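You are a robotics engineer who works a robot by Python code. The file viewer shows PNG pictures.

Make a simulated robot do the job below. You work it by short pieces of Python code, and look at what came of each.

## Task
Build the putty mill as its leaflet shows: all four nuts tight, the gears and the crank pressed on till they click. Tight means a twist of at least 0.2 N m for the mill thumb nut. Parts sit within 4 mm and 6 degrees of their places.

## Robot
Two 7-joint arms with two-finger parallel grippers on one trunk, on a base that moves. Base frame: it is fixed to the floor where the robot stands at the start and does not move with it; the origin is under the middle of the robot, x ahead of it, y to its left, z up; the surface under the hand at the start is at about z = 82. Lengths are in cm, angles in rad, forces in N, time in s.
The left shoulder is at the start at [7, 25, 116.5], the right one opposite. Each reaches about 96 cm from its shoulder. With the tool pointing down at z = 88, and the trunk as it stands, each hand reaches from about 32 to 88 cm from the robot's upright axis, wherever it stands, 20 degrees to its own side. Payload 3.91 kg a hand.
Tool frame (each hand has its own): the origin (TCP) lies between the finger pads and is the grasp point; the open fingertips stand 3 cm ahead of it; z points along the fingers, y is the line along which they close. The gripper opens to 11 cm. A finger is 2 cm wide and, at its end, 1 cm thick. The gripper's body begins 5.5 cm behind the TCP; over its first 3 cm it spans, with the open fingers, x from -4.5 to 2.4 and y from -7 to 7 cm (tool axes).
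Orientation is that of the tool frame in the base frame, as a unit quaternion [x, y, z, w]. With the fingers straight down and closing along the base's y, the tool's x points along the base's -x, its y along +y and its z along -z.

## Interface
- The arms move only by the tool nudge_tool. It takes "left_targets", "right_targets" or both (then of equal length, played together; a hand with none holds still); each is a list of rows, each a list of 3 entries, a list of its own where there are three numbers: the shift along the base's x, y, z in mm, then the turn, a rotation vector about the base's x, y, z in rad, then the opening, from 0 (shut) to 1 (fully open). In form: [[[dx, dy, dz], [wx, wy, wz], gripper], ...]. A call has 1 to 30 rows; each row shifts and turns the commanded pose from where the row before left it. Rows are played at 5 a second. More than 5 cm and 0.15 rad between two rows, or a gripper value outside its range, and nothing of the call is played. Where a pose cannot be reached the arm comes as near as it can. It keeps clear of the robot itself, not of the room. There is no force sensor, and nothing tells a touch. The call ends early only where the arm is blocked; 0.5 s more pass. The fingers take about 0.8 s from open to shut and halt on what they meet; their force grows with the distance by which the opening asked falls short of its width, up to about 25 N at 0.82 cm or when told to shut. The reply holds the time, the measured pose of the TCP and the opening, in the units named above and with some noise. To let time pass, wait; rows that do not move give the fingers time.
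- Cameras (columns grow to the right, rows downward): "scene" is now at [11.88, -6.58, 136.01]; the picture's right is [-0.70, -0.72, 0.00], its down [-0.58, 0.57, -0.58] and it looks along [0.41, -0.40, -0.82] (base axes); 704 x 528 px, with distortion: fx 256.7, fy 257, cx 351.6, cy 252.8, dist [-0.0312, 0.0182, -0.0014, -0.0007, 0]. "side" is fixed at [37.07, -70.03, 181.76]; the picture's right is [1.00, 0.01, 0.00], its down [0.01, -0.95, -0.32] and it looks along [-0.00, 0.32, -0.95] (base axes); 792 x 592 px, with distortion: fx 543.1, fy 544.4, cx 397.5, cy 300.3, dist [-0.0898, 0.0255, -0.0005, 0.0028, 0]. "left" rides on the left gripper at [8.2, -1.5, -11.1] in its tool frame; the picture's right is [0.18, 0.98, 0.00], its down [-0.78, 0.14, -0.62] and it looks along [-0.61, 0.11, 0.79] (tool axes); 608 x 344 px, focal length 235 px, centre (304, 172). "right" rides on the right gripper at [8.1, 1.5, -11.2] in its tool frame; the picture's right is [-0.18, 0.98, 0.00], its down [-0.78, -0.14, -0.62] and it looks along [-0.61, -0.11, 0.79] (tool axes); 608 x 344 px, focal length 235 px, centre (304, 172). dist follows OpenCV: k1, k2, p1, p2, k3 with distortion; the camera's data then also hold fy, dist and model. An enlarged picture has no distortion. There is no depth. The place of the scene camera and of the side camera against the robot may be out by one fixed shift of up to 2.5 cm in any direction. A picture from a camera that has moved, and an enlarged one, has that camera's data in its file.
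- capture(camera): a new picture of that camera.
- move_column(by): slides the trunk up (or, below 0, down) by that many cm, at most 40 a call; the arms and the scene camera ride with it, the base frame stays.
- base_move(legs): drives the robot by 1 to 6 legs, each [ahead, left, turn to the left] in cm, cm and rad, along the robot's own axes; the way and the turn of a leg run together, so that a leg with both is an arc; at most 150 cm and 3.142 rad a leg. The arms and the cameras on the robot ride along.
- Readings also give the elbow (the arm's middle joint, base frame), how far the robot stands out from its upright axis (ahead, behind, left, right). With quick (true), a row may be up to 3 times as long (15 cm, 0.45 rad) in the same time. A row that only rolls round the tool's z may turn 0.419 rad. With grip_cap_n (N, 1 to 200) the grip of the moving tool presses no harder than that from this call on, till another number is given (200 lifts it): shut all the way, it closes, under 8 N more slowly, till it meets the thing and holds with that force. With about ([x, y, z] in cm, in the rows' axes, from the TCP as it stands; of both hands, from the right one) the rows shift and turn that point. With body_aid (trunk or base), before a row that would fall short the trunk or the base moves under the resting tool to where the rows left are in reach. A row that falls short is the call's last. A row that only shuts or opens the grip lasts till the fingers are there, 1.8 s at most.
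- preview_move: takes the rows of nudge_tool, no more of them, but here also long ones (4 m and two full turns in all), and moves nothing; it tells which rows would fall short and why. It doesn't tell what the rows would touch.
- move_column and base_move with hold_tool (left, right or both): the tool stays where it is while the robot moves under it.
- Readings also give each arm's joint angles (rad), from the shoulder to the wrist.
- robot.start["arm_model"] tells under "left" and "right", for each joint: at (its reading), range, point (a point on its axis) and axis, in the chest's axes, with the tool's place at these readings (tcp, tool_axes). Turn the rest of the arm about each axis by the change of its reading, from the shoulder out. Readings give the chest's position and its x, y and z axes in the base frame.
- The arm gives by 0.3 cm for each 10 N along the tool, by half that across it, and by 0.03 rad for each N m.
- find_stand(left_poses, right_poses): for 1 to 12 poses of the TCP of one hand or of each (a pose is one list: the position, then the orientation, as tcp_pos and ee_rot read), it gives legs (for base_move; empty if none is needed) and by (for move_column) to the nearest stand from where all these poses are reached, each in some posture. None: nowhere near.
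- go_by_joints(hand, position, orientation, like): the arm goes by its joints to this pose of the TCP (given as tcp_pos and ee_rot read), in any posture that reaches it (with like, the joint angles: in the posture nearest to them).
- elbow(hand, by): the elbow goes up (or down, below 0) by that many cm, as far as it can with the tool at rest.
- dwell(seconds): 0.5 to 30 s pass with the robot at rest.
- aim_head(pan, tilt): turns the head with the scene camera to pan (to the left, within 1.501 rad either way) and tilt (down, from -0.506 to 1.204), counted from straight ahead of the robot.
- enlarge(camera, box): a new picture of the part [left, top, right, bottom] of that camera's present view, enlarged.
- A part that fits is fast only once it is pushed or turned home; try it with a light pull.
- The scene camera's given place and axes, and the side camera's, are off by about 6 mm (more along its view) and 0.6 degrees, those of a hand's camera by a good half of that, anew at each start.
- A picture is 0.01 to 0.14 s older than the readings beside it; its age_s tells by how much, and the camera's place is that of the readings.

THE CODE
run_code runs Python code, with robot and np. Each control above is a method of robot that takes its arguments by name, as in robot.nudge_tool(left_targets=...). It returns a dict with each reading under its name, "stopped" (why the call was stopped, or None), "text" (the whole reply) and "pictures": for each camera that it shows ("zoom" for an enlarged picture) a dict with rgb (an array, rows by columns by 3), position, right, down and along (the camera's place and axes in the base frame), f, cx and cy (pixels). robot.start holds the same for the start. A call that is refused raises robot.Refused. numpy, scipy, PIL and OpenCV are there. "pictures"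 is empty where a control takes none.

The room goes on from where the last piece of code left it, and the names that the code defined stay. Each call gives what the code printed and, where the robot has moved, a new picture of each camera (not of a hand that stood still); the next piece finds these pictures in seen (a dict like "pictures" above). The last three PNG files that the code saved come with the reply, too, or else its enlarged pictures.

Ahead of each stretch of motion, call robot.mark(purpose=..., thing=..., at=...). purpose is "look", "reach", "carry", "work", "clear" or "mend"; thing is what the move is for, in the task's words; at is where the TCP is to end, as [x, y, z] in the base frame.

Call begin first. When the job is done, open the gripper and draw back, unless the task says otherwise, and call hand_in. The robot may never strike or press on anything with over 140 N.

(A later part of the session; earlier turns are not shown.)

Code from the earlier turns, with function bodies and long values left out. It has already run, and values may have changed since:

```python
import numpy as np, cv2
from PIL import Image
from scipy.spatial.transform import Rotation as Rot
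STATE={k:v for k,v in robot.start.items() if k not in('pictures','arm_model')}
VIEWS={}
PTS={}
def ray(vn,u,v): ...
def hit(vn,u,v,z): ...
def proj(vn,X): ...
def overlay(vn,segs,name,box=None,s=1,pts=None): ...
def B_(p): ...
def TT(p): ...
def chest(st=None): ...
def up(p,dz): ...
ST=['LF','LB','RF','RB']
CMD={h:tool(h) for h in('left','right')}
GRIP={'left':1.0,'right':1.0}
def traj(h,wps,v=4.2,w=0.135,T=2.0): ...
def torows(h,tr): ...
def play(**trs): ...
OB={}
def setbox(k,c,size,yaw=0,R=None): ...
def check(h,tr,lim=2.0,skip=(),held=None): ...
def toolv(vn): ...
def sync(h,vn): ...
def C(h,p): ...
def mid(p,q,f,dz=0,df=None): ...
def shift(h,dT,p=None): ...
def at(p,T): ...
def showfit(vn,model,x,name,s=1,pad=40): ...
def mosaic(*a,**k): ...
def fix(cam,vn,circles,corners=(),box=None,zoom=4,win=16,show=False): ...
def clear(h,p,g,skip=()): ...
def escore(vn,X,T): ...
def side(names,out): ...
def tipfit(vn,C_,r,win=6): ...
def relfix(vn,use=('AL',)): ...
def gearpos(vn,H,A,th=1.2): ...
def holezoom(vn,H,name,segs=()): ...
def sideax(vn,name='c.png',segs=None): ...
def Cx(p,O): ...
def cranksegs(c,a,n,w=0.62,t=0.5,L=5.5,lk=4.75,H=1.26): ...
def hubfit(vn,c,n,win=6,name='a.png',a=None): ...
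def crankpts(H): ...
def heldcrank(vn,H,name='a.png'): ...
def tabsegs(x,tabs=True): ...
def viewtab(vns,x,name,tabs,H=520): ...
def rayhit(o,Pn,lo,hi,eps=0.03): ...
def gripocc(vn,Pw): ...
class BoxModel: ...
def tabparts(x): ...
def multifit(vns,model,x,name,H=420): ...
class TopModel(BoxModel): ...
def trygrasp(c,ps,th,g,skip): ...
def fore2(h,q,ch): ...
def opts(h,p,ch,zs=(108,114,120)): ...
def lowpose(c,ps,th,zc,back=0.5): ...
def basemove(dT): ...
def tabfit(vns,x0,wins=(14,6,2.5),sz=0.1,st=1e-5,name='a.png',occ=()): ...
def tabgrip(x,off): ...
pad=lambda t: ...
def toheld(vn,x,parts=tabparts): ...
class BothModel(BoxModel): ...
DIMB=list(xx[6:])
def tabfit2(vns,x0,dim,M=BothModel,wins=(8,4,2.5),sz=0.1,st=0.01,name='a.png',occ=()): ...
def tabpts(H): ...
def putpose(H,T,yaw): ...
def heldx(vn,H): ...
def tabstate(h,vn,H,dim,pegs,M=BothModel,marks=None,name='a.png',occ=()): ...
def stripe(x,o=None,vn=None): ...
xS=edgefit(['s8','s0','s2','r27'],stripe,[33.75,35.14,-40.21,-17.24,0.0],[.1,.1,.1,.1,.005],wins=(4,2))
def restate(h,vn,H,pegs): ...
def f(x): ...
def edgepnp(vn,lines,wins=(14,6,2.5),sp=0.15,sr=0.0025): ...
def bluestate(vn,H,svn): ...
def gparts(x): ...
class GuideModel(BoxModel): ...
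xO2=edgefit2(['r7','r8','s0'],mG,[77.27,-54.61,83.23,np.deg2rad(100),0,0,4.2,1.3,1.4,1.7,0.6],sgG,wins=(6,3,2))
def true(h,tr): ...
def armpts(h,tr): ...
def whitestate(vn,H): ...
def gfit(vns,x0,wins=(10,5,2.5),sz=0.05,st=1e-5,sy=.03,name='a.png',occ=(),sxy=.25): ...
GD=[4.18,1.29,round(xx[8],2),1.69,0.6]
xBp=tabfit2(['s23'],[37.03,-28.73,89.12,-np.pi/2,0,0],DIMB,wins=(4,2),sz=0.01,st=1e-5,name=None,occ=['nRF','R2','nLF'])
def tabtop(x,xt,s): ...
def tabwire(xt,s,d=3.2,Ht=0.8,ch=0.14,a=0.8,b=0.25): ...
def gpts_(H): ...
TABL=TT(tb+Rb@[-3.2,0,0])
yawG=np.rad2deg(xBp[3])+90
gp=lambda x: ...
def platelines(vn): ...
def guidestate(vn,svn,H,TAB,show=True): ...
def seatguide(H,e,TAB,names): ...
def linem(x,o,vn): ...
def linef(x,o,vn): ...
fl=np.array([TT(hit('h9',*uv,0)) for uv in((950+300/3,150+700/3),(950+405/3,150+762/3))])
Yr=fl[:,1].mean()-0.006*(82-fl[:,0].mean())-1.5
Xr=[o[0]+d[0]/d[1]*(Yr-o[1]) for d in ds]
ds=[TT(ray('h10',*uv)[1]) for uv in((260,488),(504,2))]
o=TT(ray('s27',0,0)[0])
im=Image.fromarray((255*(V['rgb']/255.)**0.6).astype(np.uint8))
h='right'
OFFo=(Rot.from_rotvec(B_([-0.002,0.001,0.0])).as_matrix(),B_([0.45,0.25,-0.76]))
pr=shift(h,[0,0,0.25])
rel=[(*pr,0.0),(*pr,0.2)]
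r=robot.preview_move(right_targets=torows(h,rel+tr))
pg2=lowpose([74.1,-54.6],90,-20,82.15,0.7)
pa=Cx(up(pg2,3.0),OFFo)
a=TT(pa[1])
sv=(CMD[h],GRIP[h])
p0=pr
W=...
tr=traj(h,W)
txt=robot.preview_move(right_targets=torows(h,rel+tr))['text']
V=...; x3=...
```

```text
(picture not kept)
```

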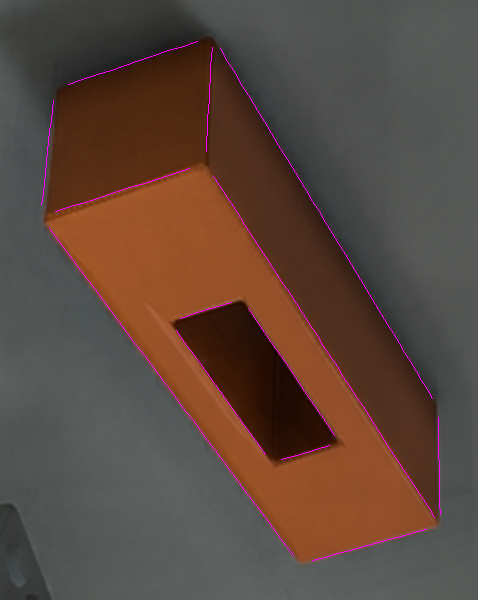

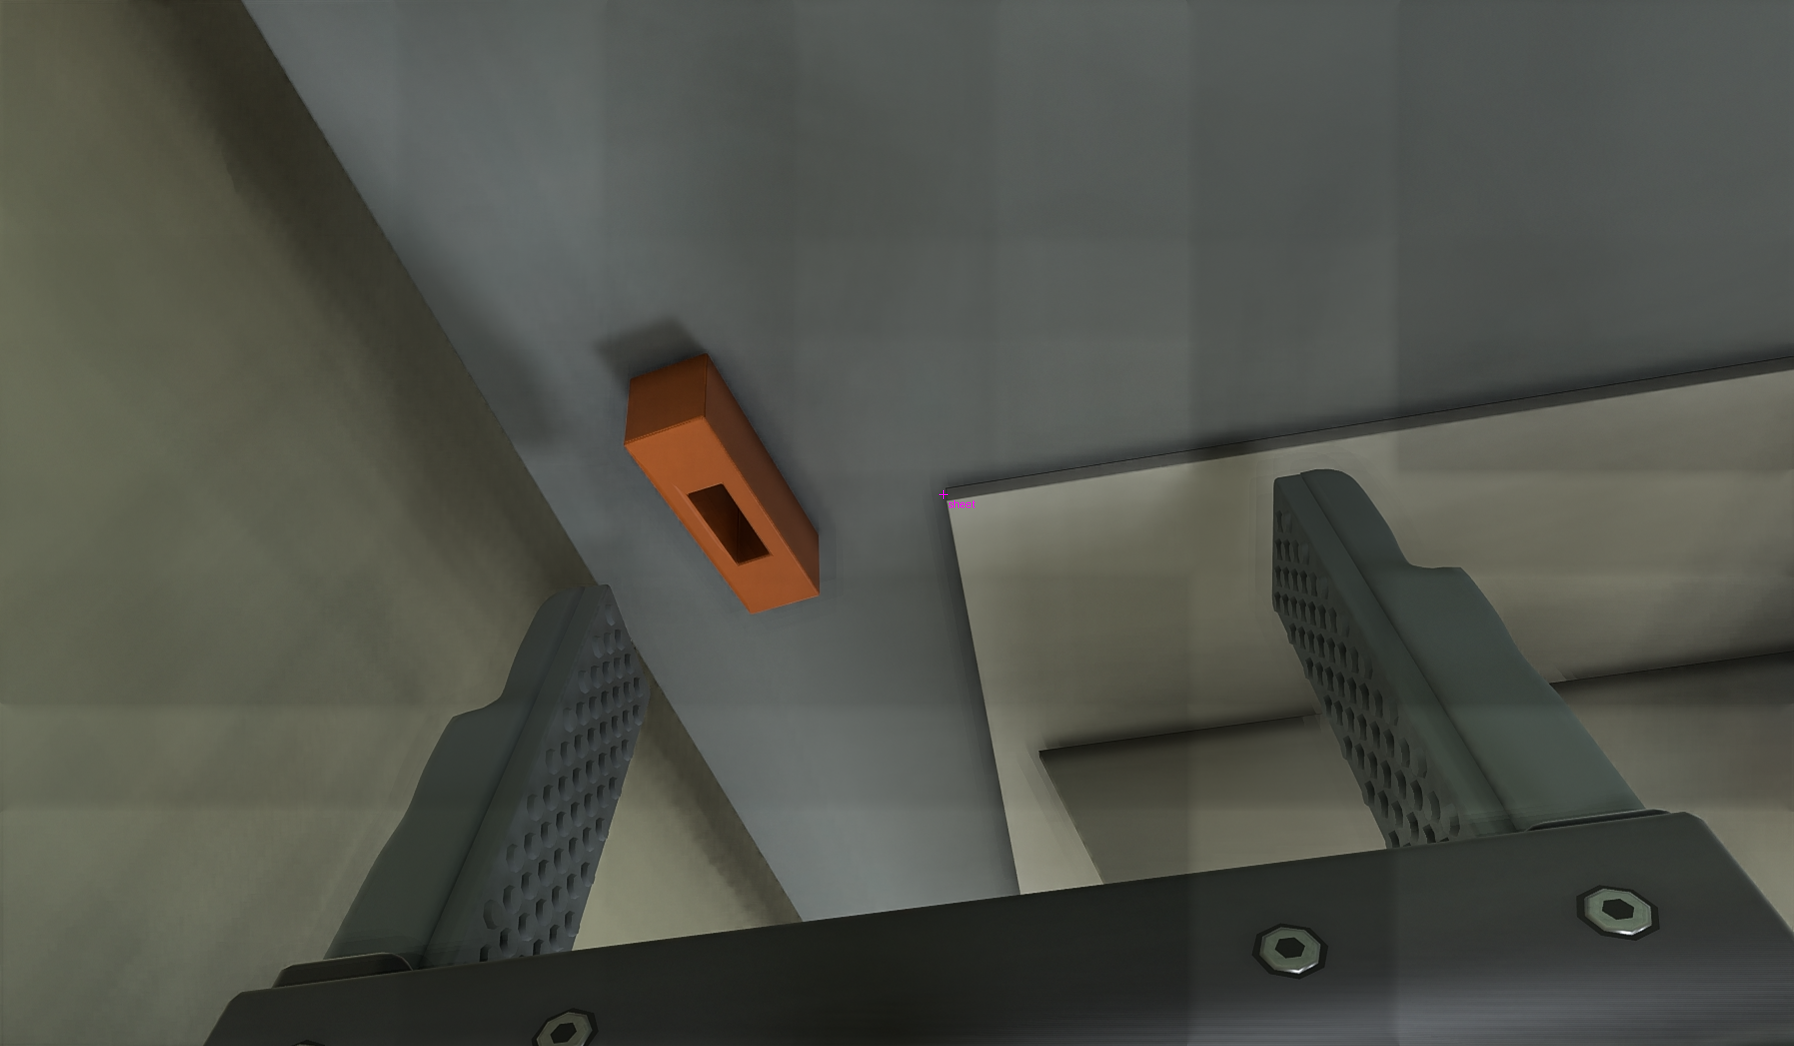

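```python
pg2=lowpose([x3[0]-3.25,x3[1]-0.1],90,-20,x3[2]-1.38+0.28,0.7); pc=C(h,pg2)
tr=traj(h,[(up(pc,1.0),0.845,1.2),(pc,0.845,0.6)],T=1.5)
for w_,dy in((8.5,-0.1),(7.7,-0.33),(6.9,-0.57),(6.1,-0.81),(5.35,-1.05),(4.6,-1.1)): tr.append((*shift(h,[0,dy,0],pc),w_/11))
play(right=tr)
mosaic('right',[200,60,420,220],6,'r62'); sync(h,'r62'); R,t=toolv('r62'); tt=TT(t); print(np.round(tt,2),'corner z',(t+R@[1,0,3])[2])
x4=gfit(['r62'],[tt[0]+STATE['right_gripper_width']/2-0.65,x3[1]-1.05,x3[2],np.pi/2,0,0],wins=(24,12,5,3),sz=0.08); overlay('r62',[],'b.png',pts={'sheet':PTS['stR']})
```

```text
t 453.3 right tcpT [ 74.13 -56.45  85.31] err mm [-4.35 -4.59  6.21] mrad [ 5.3  1.6 -4.9] w 4.58 q [ 1.2   0.62 -1.47  0.85  1.78 -1.2  -1.37] chest z 125.75
offset cmd-true mm [ 5.42  3.57 -6.47] mrad [-5.2  0.7  3.4]
[ 74.02 -56.35  85.34] corner z 82.17483343085937
edges 102 inl 0.72 med 0.60
['r62'] [ 75.621 -55.585  83.229] yaw 87.30 tilt [ 0. -0.]
at 453 s; pictures: scene, right, side, t.png, a.png, b.png
```

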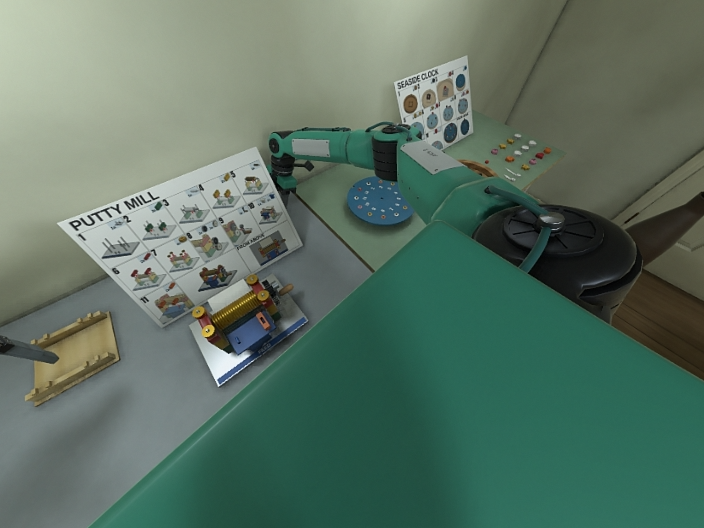

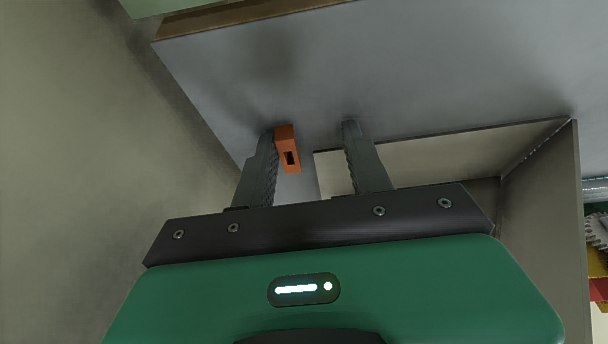

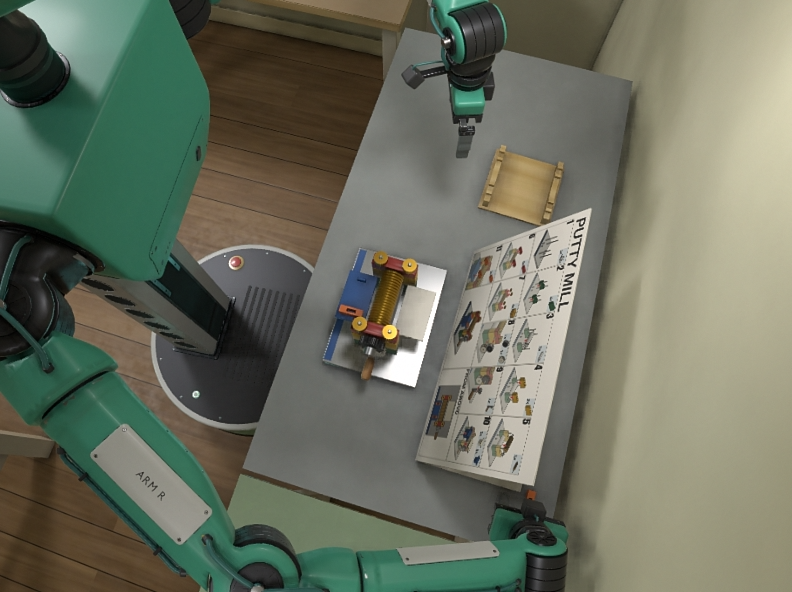

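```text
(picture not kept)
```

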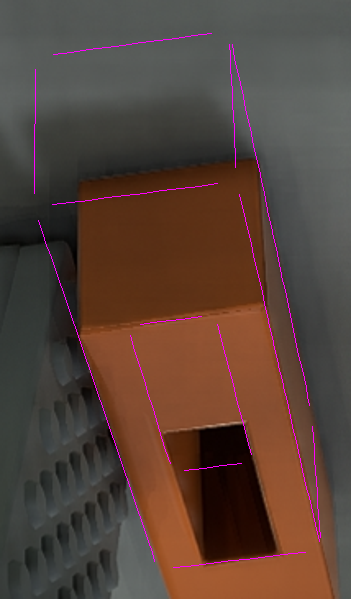

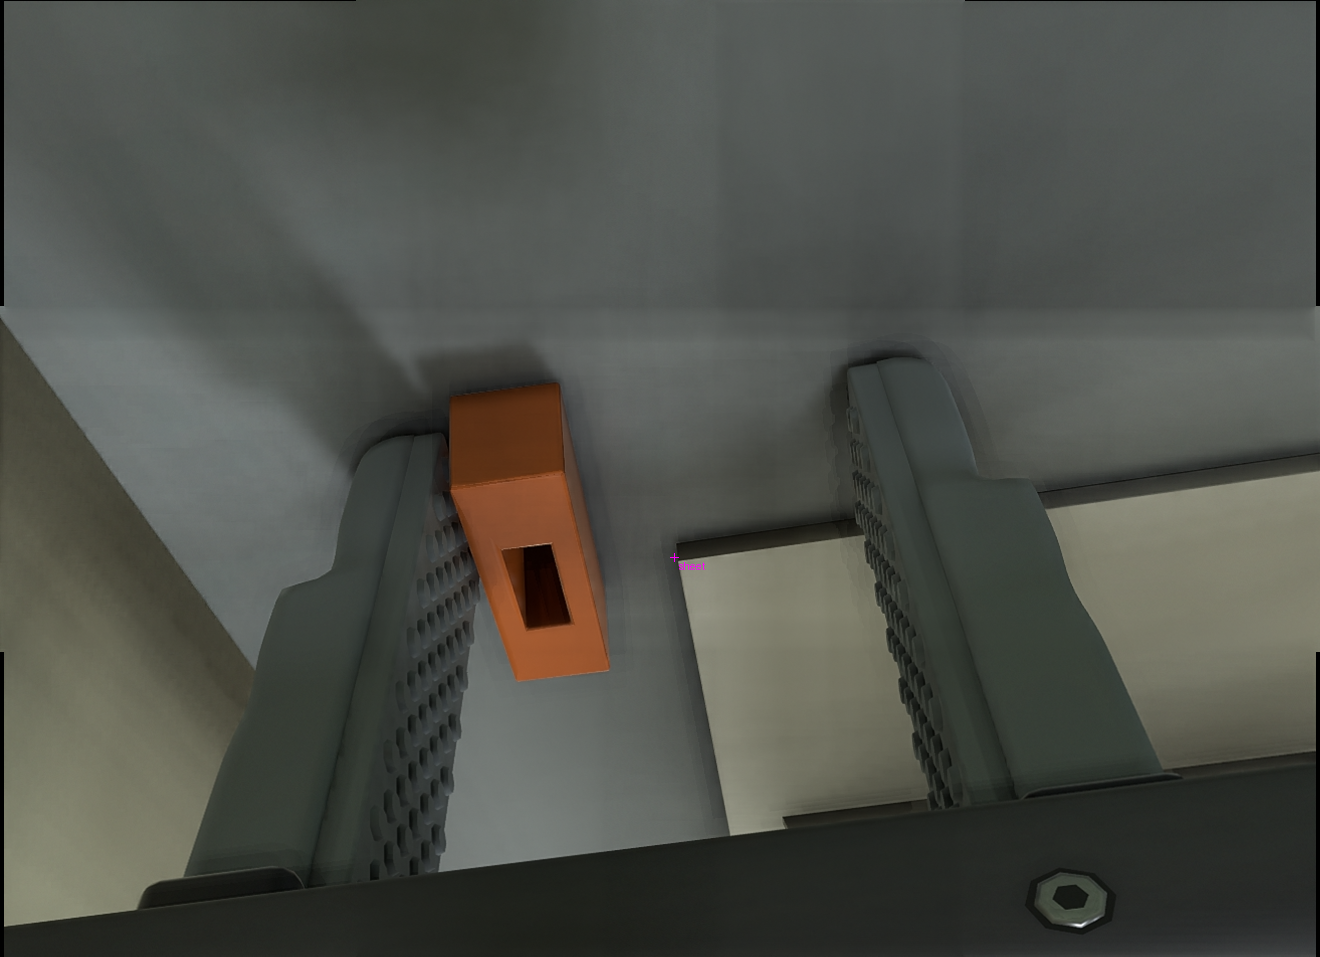

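```python
Pn=np.array([TT(hit('r62',*uv,83.27)) for uv in((452,488),(565,471),(609,670),(517,681))]); print(np.round(Pn,2)); print('sheet corner',np.round(TT(hit('r62',677,543,81.88)),2),np.round(TT(hit('r62',678,561,82.22)),2))
x4=gfit(['r62'],[*Pn.mean(0),np.pi/2,0,0],wins=(8,4,3),sz=0.08); print('tip corners',np.round(TT(t+R@[1,0,3]),2),np.round(TT(t+R@[-1,0,3]),2))
```

```text
[[ 76.17 -56.5   83.27]
 [ 74.9  -56.49  83.27]
 [ 75.12 -52.32  83.27]
 [ 76.37 -52.37  83.27]]
sheet corner [ 73.97 -53.06  81.88] [ 73.98 -53.11  82.22]
edges 164 inl 0.80 med 0.47
['r62'] [ 75.66  -54.417  83.26 ] yaw 87.42 tilt [0. 0.]
tip corners [ 74.   -56.26  82.17] [ 74.   -54.38  82.86]
at 453 s; pictures: a.png
```

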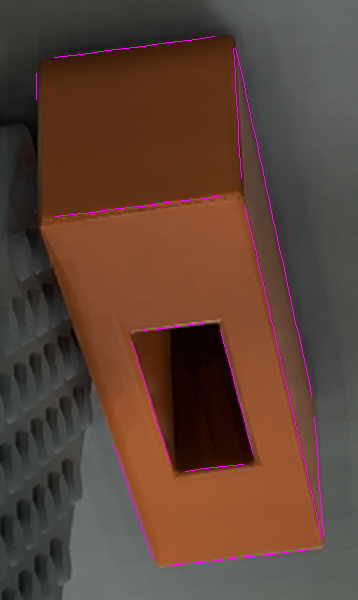

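```python
setbox('O2',[x4[0],x4[1],82.6],[4.2,1.3,1.4],yaw=np.rad2deg(x4[3])); setbox('leafbase',[64.55,-32.05,82.03],[19.0,42.0,0.4],yaw=-0.7)
pg3=lowpose([75.1,-54.85],68,-20,x4[2]-1.38+0.29,0.7); print(clear(h,pg3,0.40,['table']),clear(h,pg3,0.12,['table','O2']))
tr=traj(h,[(C(h,pg3),0.38,0.6)],T=1.5,w=0.12); check(h,true(h,tr),lim=2,skip=['table'])
```

```text
{('body', 'wall'): 1.12, ('fing', 'leafbase'): 0.4, ('fing', 'O2'): 0.54} {('body', 'wall'): 1.12, ('fing', 'leafbase'): 0.61}
right 5 rows; near: {('body', 'wall'): (1.11, 4), ('fing', 'leafbase'): (0.44, 4), ('fing', 'O2'): (0.11, 0)} | joint margin 0.82 (4, 0) end q [ 1.2   0.66 -1.5   0.96  1.7  -1.05 -0.9 ]
at 453 s; pictures: none, as the robot has not moved
```

```python
play(right=tr+[(*tr[-1][:2],0.0)])
mosaic('right',[200,60,420,220],6,'r63'); sync(h,'r63'); R,t=toolv('r63'); overlay('r63',[],'b.png',pts={'sheet':PTS['stR']})
def gsearch(vn,R,t,zt):
    dh=-R[:,0].copy(); dh[2]=0; dh/=np.linalg.norm(dh); yaw=np.arctan2(TT(dh)[1],TT(dh)[0]); c0=t+R@[0,-0.025,2.3]; c0[2]=zt; best_=[]
    for s in np.arange(-1.6,1.61,0.05):
        x=[*TT(c0+dh*s),yaw,0,0]+GD; L=GuideModel()(x,ray(vn,0,0)[0],vn); X=np.vstack(L); T=np.vstack([np.gradient(l,axis=0)/np.linalg.norm(np.gradient(l,axis=0),axis=1)[:,None] for l in L]); best_.append((escore(vn,X,T).mean(),s,x))
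    b=max(best_,key=lambda b:b[0]); print('along offset',round(b[1],2)); return b[2]
x5=gfit(['r63'],gsearch('r63',R,t,x4[2]),wins=(8,4,3),sz=0.08,st=0.004); HO=toheld('r63',x5,gp)
```

```text
t 455.4 right tcpT [ 75.1  -55.52  85.29] err mm [-2.5  -2.93  6.05] mrad [ 2.6  0.6 -2.1] w 1.19 q [ 1.22  0.66 -1.52  0.97  1.71 -1.04 -0.89] chest z 125.7
offset cmd-true mm [ 4.1   2.62 -6.81] mrad [-0.2 -0.   2.5]
along offset 0.5
edges 86 inl 0.79 med 0.28
['r63'] [ 75.409 -54.393  83.323] yaw 67.14 tilt [ 2.  -0.3]
r63 held c [-0.43  -0.027  2.324] up in tool mrad [-335.6   -1.7] long axis [-0.942 -0.016  0.336]
at 455 s; pictures: scene, right, side, t.png, b.png, a.png
```

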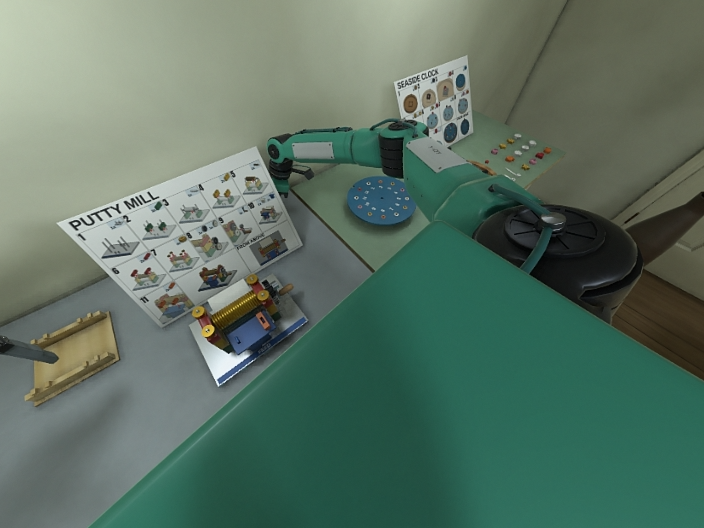

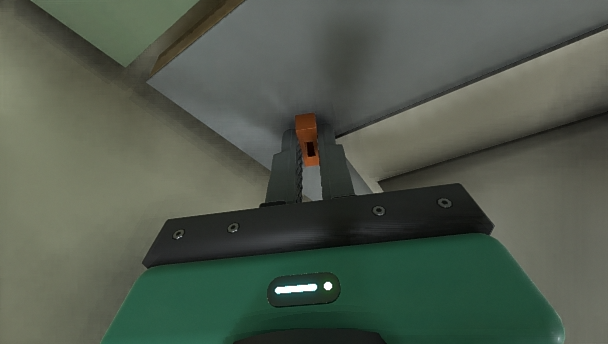

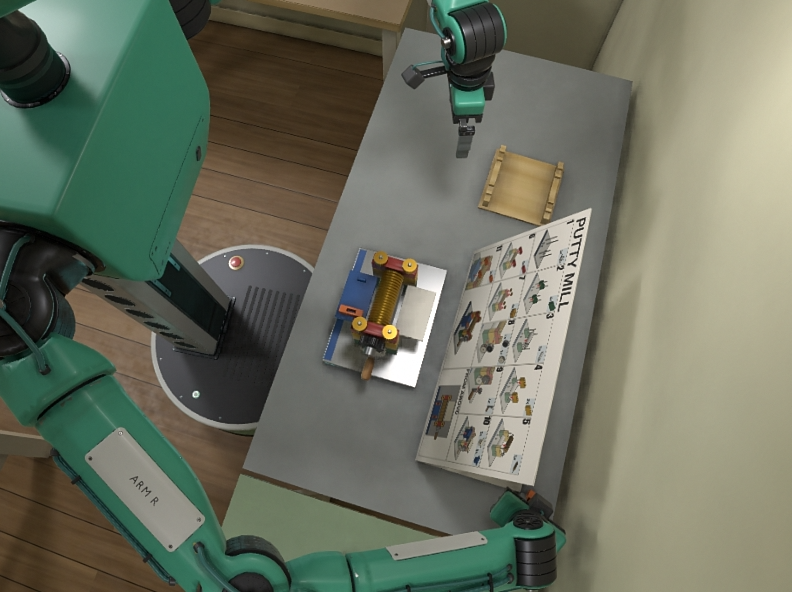

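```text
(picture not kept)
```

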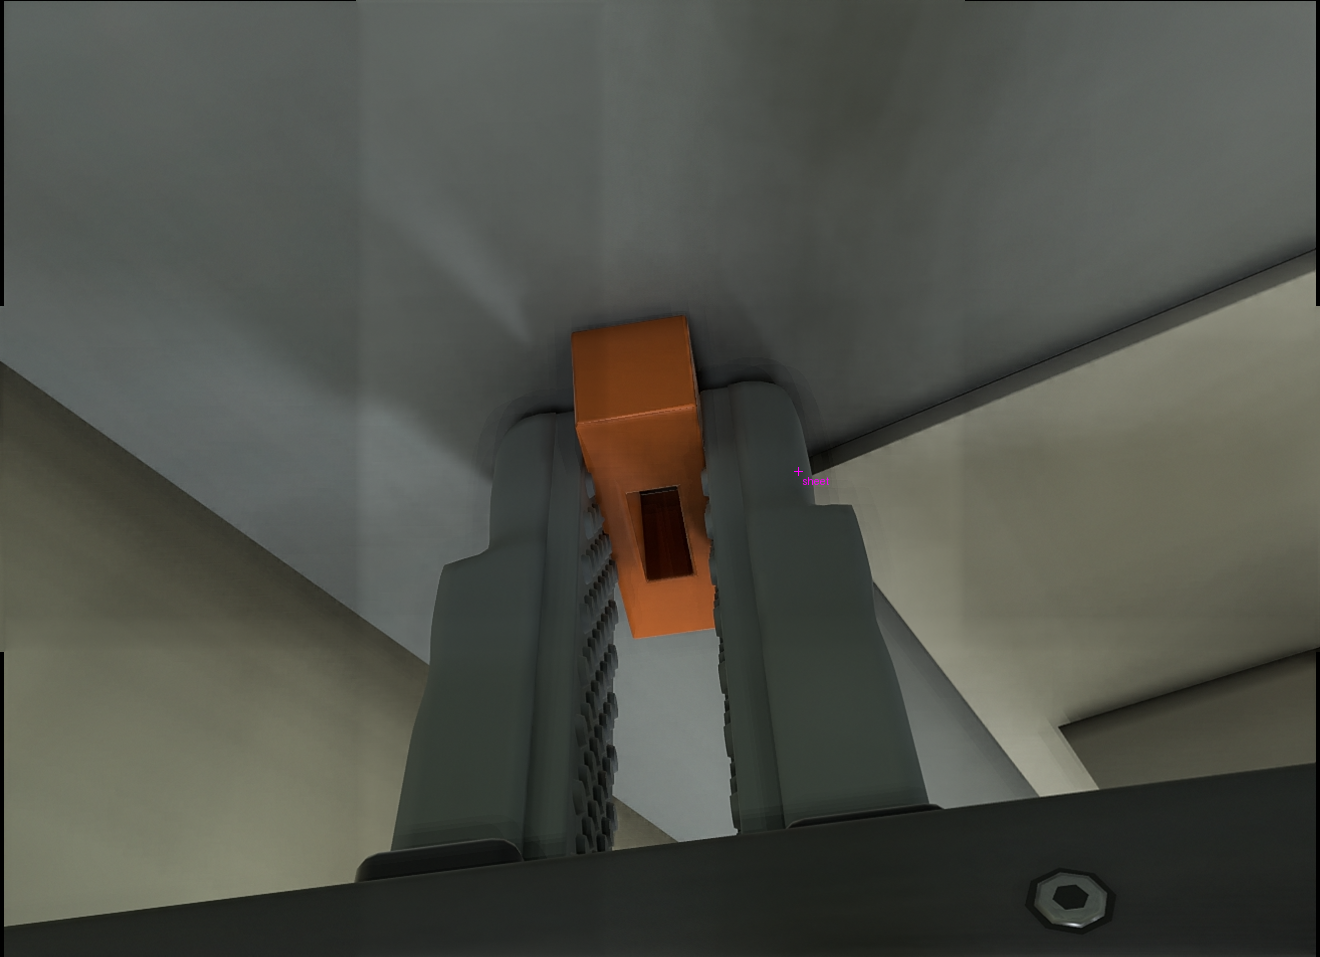

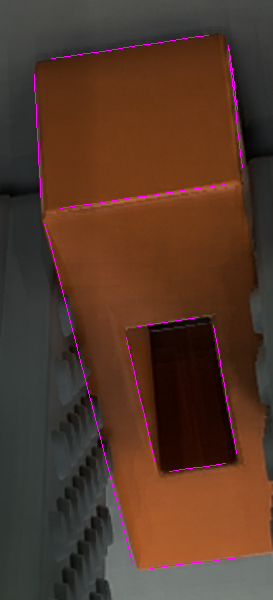

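```python
OB.pop('O2',None); p0=CMD[h]; OFFb=(np.eye(3),B_([0.37,0.24,-0.59]))
pa=Cx(putpose(HO,[TABL[0]-0.03,TABL[1],89.12+0.9+1.38+0.8],yawG),OFFb); a=TT(pa[1]); print(np.round(a,2))
W=[(shift(h,[-0.6,-1.6,2.8]),0,1.8),(at(mid(p0,pa,0.06),[66,-63,93]),0),(at(mid(p0,pa,0.32),[53,-58,98.5]),0),(at(mid(p0,pa,0.62),[45,-44,101.5]),0),(at(mid(p0,pa,0.95),[38.3,-29.5,101]),0),(at(pa,a+[-0.2,-0.9,3.0]),0,2.6),(pa,0,1.2)]
tr=traj(h,W); check(h,[(R_,t_-OFFb[1],g) for R_,t_,g in tr],lim=2.5,held=gpts_(HO)); txt=robot.preview_move(right_targets=torows(h,tr))['text']; print(txt)
```

```text
[ 36.24 -25.29  93.65]
right 23 rows; near: {('body', 'wall'): (1.03, 0), ('fing', 'table'): (0.68, 0), ('fing', 'leafbase'): (1.34, 0), ('held', 'table'): (0.39, 0), ('held', 'leafbase'): (1.35, 0), ('fing', 'nLF'): (1.57, 20), ('held', 'rolG'): (1.39, 22), ('fing', 'R1'): (1.21, 22), ('held', 'R1'): (1.36, 22), ('held', 'nLF'): (1.49, 20), ('fing', 'Y1'): (1.27, 22), ('fing', 'tabL'): (1.23, 22), ('held', 'LF'): (2.13, 22), ('held', 'Y1'): (1.39, 22), ('held', 'tabL'): (0.92, 22), ('fing', 'BTplate'): (1.94, 22), ('held', 'rolS'): (2.24, 22), ('held', 'BTplate'): (1.66, 22), ('held', 'BTpost'): (2.0, 22), ('fing', 'BTpost'): (2.29, 22)} | joint margin 0.14 (4, 14) end q [ 1.22  0.29 -1.69  2.2   0.85 -1.73  1.97]
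every row is in reach
at 455 s; pictures: scene, side
```

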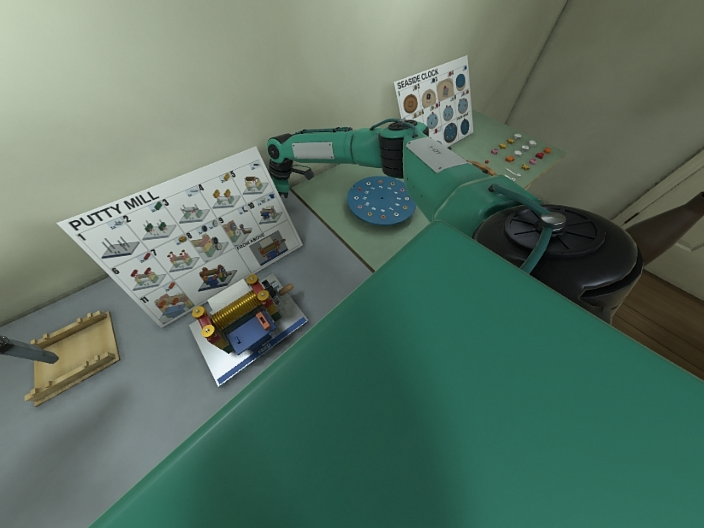

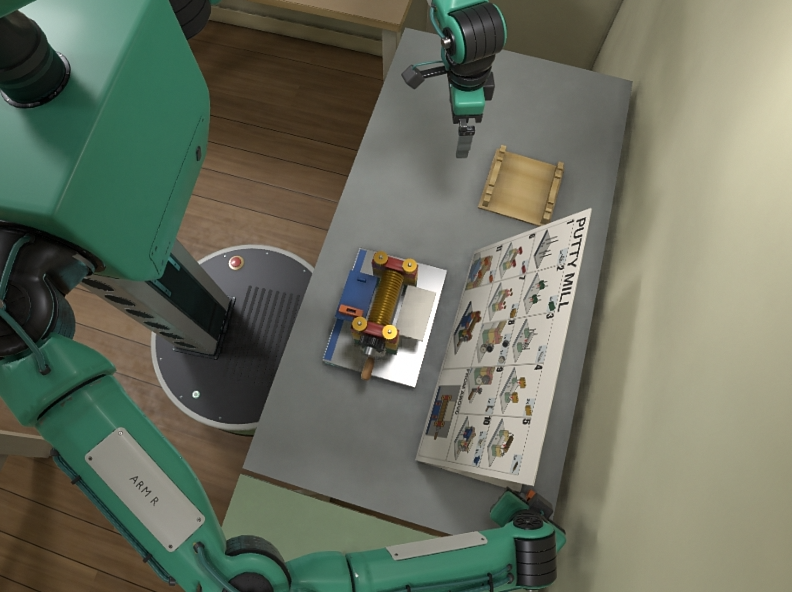

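```python
fix('side','s28',ST,['Sb','Sd'],box=[310,230,480,420],zoom=6,win=4)
xBp=tabfit2(['s28'],xBp,DIMB,wins=(4,2),sz=0.01,st=1e-5,name=None,occ=['nRF','R2','nLF','gd1']); Rb,tb,_=tabparts(list(xBp[:6])+DIMB); TABL=TT(tb+Rb@[-3.2,0,0]); TABR=TT(tb+Rb@[3.2,0,0]); yawG=np.rad2deg(xBp[3])+90; print(TABL)
xg1=gfit(['s28'],[*TABR[:2],90.52,0,0,0],wins=(4,2),sz=0.01,name=None,occ=['nRF'])
robot.mark(purpose='carry',thing='second orange guide',at=[float(x) for x in putpose(HO,[TABL[0],TABL[1],90.5],yawG)[1]])
play(right=tr)
def platelines(vn):
    return BothModel(tabparts,occ=['nRF','nLF','R1','R2','gd1'])(list(xBp[:6])+DIMB,ray(vn,0,0)[0],vn)
H2,x,e=guidestate('r64','s29',HO,TABL); showfit('r64',lambda x,o,v:stripe(xS)+platelines('r64'),None,'b.png',s=0.9)
```

```text
s28 pnp 12 pts, median err 0.21 [] [ 0.3 -0.2 -0. ] [0.2 0.3 0. ]
    ['L04', 'L08', 'L12', 'L13', 'L16', 'L17', 'LF', 'LB', 'RF', 'RB', 'Sb', 'Sd']
edges 97 inl 0.99 med 0.07
['s28'] [ 37.084 -28.763  89.122] yaw -89.57 tilt [0. 0.]
[ 37.06  -25.563  89.122]
edges 155 inl 0.99 med 0.24
['s28'] [ 37.133 -31.959  90.52 ] yaw 0.26 tilt [-0. -0.]
t 460.9 right tcpT [ 35.94 -25.53  94.4 ] err mm [-3.01 -2.41  7.45] mrad [-0.   1.7 -2. ] w 1.19 q [ 1.21  0.3  -1.67  2.21  0.85 -1.75  1.96] chest z 125.6
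edges 222 inl 0.65 med 0.39
r64 VD [-0.84  0.8   0.27] [3.2 4.3 1.7]
edges 84 inl 0.92 med 0.37
['r64'] [ 36.987 -25.568  92.247] yaw -0.10 tilt [-0.3  6.8]
r64 held c [-0.406 -0.026  2.306] up in tool mrad [-336.    -2.1] long axis [-0.942 -0.012  0.336]
s29 pnp 11 pts, median err 0.17 [] [ 0.5 -0.1  0.2] [0.1 0.5 0.2]
    ['L04', 'L08', 'L12', 'L13', 'L16', 'L17', 'LF', 'LB', 'RF', 'RB', 'Sd']
hand slot bottom - tab top mm [-0.82 -0.06  8.45] yaw err -0.53 tilt [-0.3  6.8]
true-cmd [-4.   -2.64  6.35]
at 461 s; pictures: scene, right, side, t.png, a.png, b.png
```

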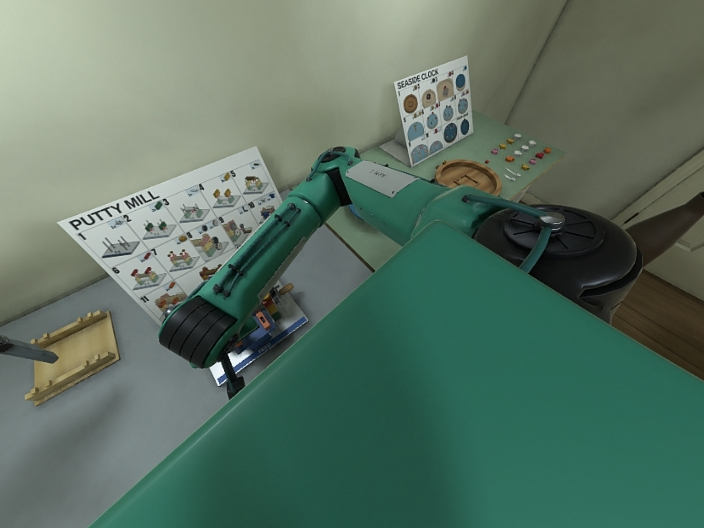

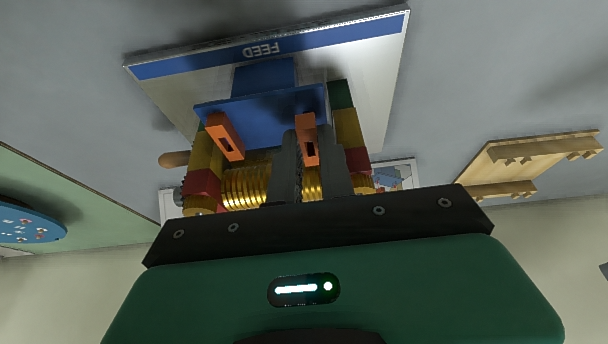

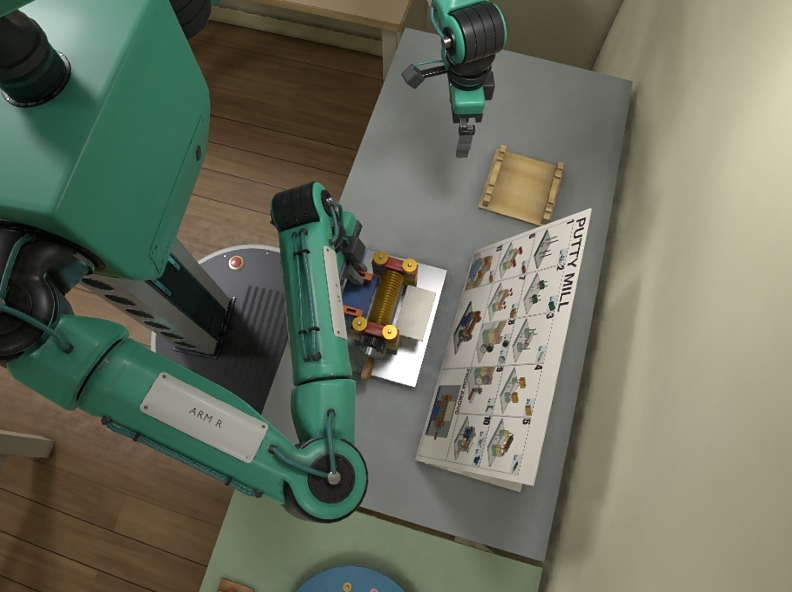

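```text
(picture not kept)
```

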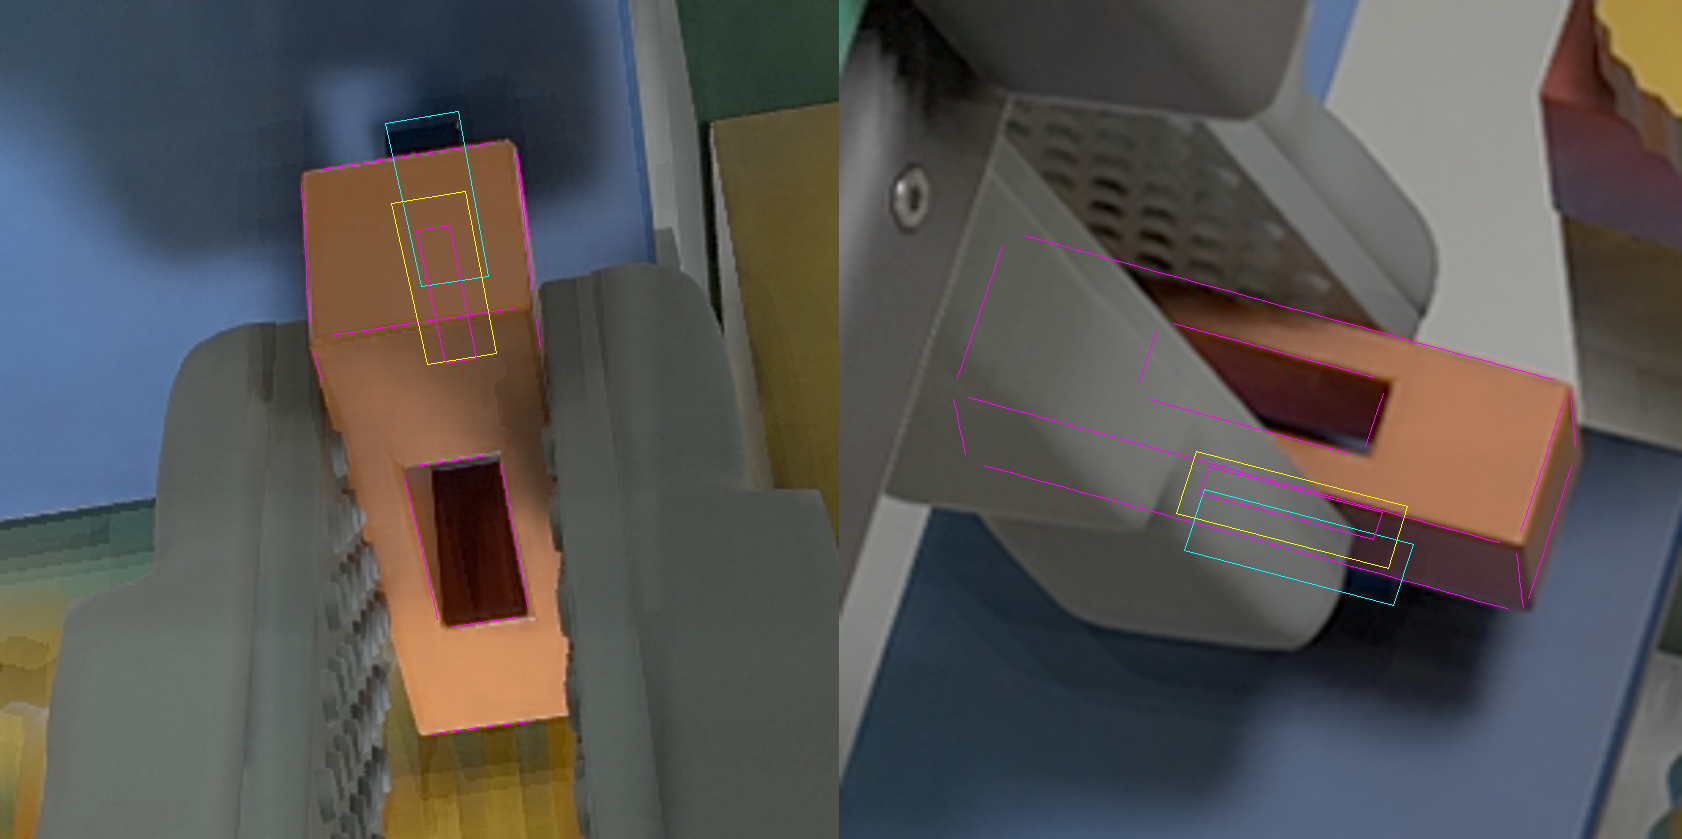

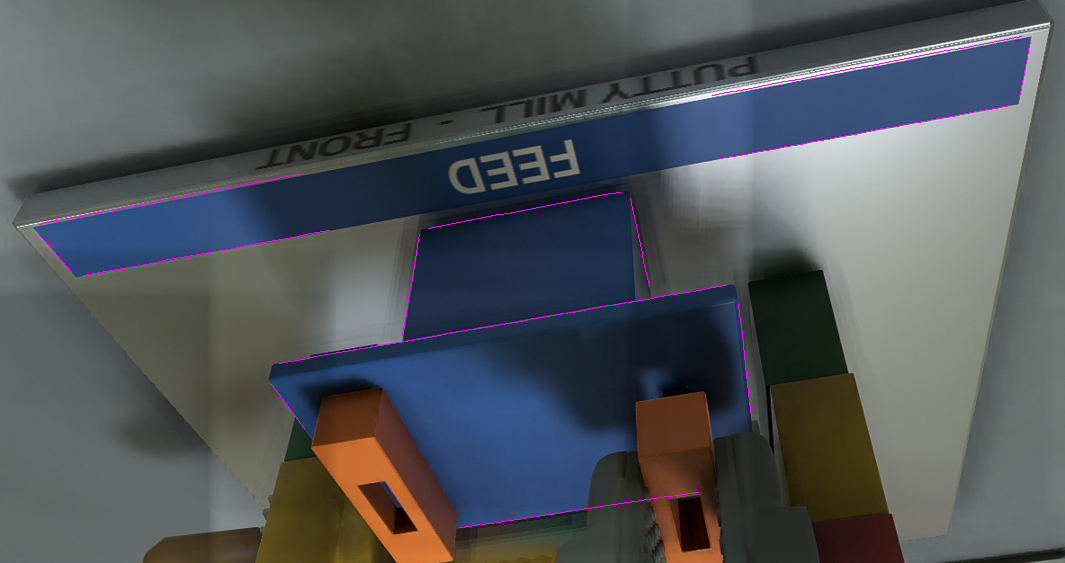

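```python
HO=H2; H2,x,e=seatguide(HO,e+[0.03,0,-0.04],TABL,['r65','s30','r66','s31'])
```

```text
t 462.4 right tcpT [ 35.95 -25.7   92.95] err mm [-3.48 -4.22  5.2 ] mrad [ 2.   2.  -1.7] w 1.19 q [ 1.19  0.3  -1.7   2.2   0.82 -1.73  1.96] chest z 125.6
edges 210 inl 0.65 med 0.52
r65 VD [ 0.05 -0.12 -0.57] [ 1.7  3.6 -1. ]
edges 88 inl 0.89 med 0.33
['r65'] [ 37.029 -25.615  90.961] yaw -0.00 tilt [0.6 8.3]
r65 held c [-0.401 -0.022  2.296] up in tool mrad [-336.9   -2.1] long axis [-0.942 -0.011  0.337]
s30 pnp 10 pts, median err 0.18 [] [0.2 0.  0.1] [-0.1  0.2  0.1]
    ['L04', 'L08', 'L12', 'L13', 'L16', 'L17', 'LF', 'LB', 'RF', 'RB']
hand slot bottom - tab top mm [-0.42 -0.51 -4.41] yaw err -0.43 tilt [0.6 8.3]
true-cmd [-4.   -3.21  5.67]
t 463.4 right tcpT [ 36.01 -25.67  92.67] err mm [-3.09 -4.24  8.69] mrad [ 0.5 -2.2 -1.9] w 1.19 q [ 1.18  0.3  -1.7   2.19  0.81 -1.73  1.96] chest z 125.62
edges 207 inl 0.63 med 0.58
r66 VD [-1.43 -0.62  0.02] [ 4.   4.9 -0.4]
edges 89 inl 0.88 med 0.35
['r66'] [ 37.04  -25.599  90.601] yaw 0.07 tilt [0.3 4.2]
r66 held c [-0.402 -0.023  2.298] up in tool mrad [-336.9   -2. ] long axis [-0.942 -0.01   0.337]
s31 pnp 10 pts, median err 0.18 [] [0.2 0.  0.1] [-0.1  0.3  0.1]
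    ['L04', 'L08', 'L12', 'L13', 'L16', 'L17', 'LF', 'LB', 'RF', 'RB']
hand slot bottom - tab top mm [-0.25 -0.35 -8.01] yaw err -0.36 tilt [0.3 4.2]
true-cmd [-4.24 -3.35  8.34]
at 463 s; pictures: scene, right, side, t.png, a.png
```

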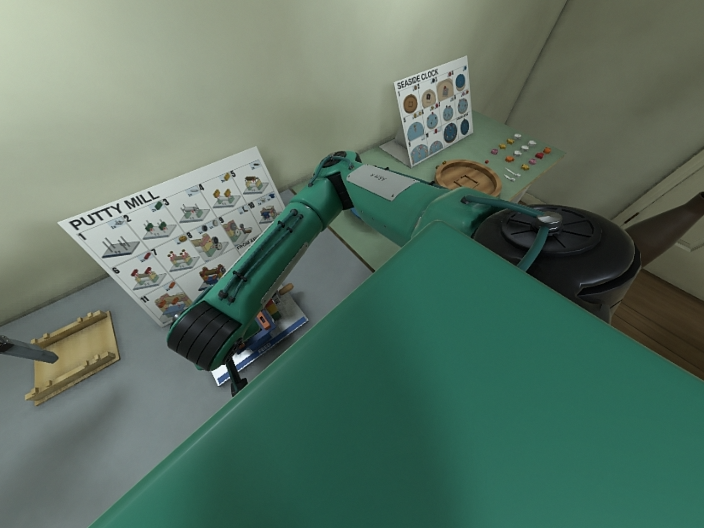

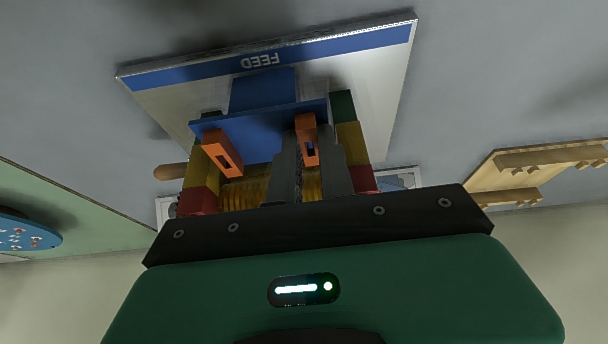

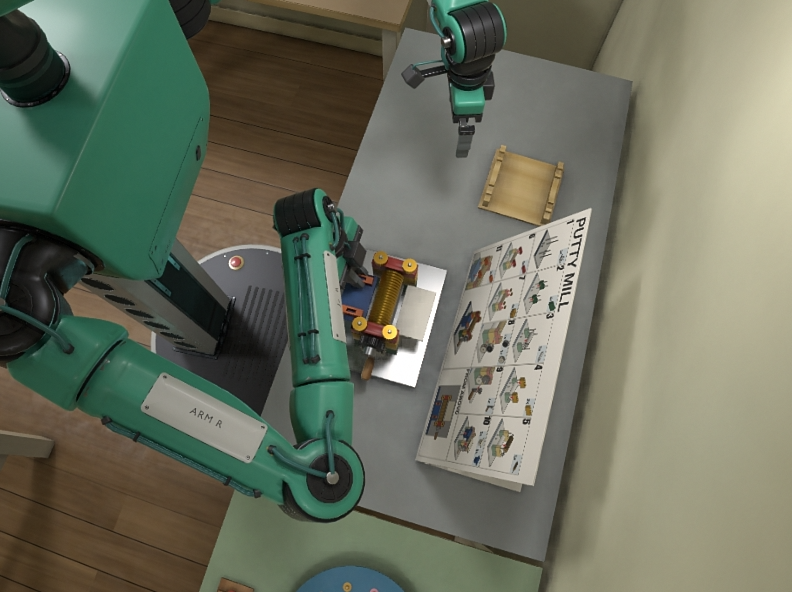

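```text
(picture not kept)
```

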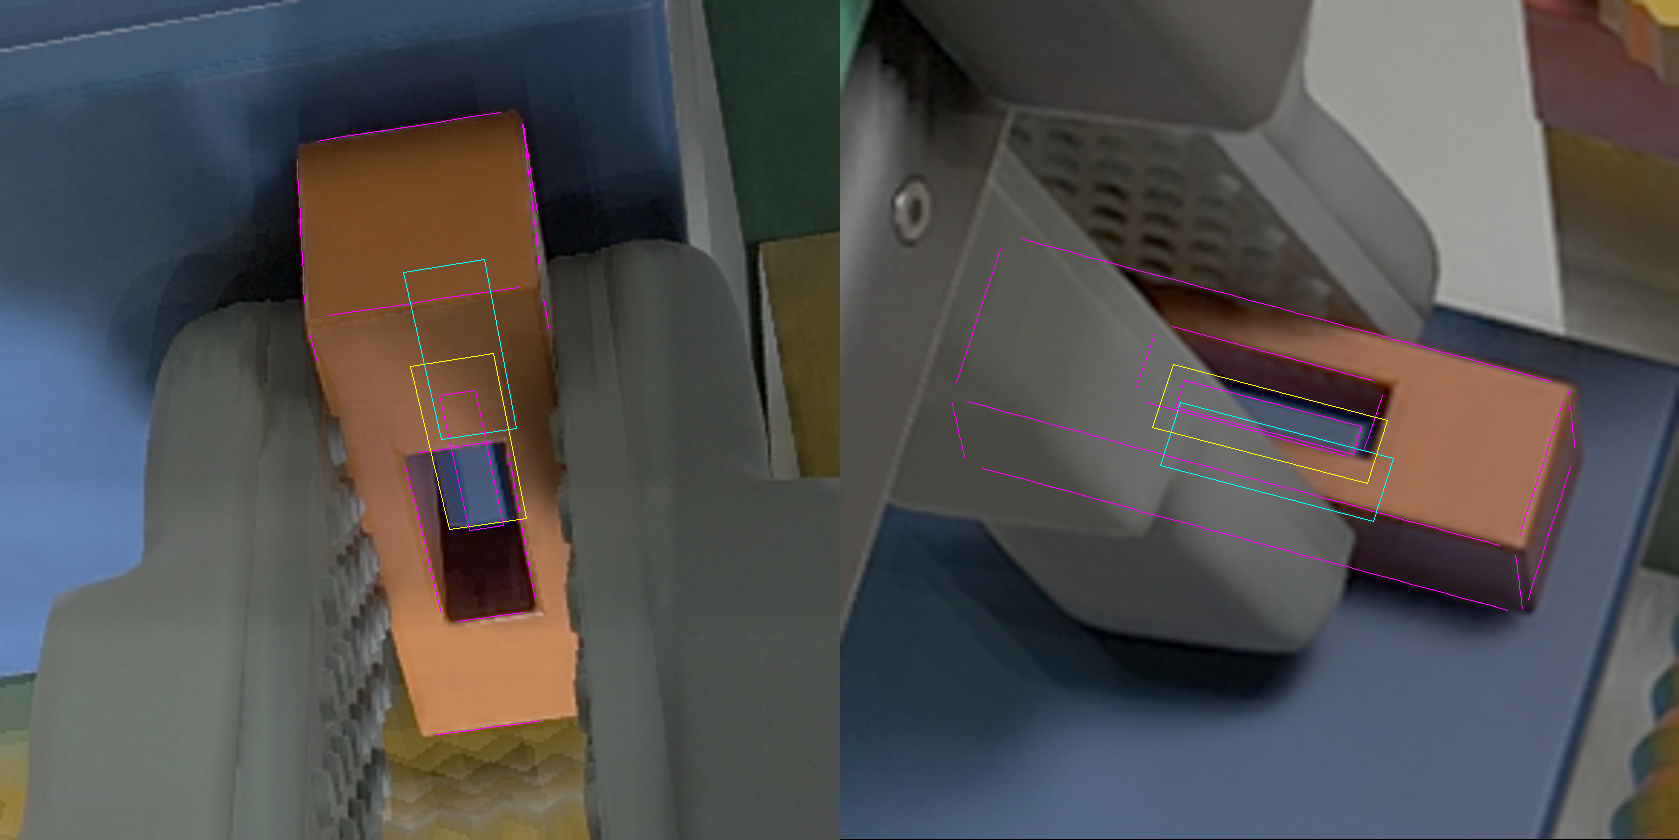

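```python
import inspect
print(CMD['right'], GRIP)
print(TT(CMD['right'][0]))
print(OFFb)
```

```text
(array([[-0.913,  0.246,  0.325],
       [ 0.231,  0.969, -0.084],
       [-0.336, -0.002, -0.942]]), array([ 28.548, -33.79 ,  91.801])) {'left': 1.0, 'right': 0.0}
[[-0.942 -0.013  0.336]
 [-0.013  1.     0.003]
 [-0.336 -0.002 -0.942]]
(array([[1., 0., 0.],
       [0., 1., 0.],
       [0., 0., 1.]]), array([ 0.42 ,  0.136, -0.59 ]))
at 463 s; pictures: none, as the robot has not moved
```

```python
pr=shift('right',[0,0,0.25])
print(np.round(TT(pr[1]),2))
p1=shift('right',[-0.7,-0.25,3.2])
p2=at(pr,[36.9,-27,100]); p3=at(pr,[39,-35,102.5]); p4=at(pr,[42,-47,104])
tr=[(*pr,0.0),(*pr,0.2)]
g0=GRIP['right']; c0=CMD['right']
CMD['right']=pr; GRIP['right']=0.2
tr2=traj('right',[(p1,0.2,2.5),(p2,0.2,None),(p3,0.6,None),(p4,1.0,None)])
CMD['right']=c0; GRIP['right']=g0
for R,t,g in tr+tr2: print(np.round(TT(t),2),round(g,2))
print(check('right',tr+tr2))
print(robot.preview_move(right_targets=torows('right',tr+tr2))['text'])
```

```text
[ 36.32 -25.25  92.05]
[ 36.32 -25.25  92.05] 0.0
[ 36.32 -25.25  92.05] 0.2
[ 36.17 -25.3   92.67] 0.2
[ 36.   -25.58  94.54] 0.2
[ 36.34 -26.42  97.53] 0.21
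[ 37.23 -28.59 100.07] 0.29
[ 38.19 -31.92 101.53] 0.44
[ 39.15 -35.62 102.44] 0.61
[ 40.1  -39.4  103.05] 0.75
[ 41.05 -43.2  103.52] 0.87
[ 41.74 -45.96 103.87] 0.97
[ 42. -47. 104.] 1.0
right 12 rows; near: {('fing', 'Y1'): (0.28, 1), ('fing', 'R1'): (0.61, 3), ('fing', 'nLF'): (0.7, 4), ('fing', 'BTplate'): (-0.17, 1), ('fing', 'BTpost'): (0.09, 0), ('fing', 'tabL'): (-0.07, 0), ('fing', 'LF'): (1.5, 1)} | joint margin 0.07 (4, 10) end q [ 1.34  1.01 -1.46  2.44  1.09 -1.58  1.49]
None
every row is in reach
at 463 s; pictures: scene, side
```

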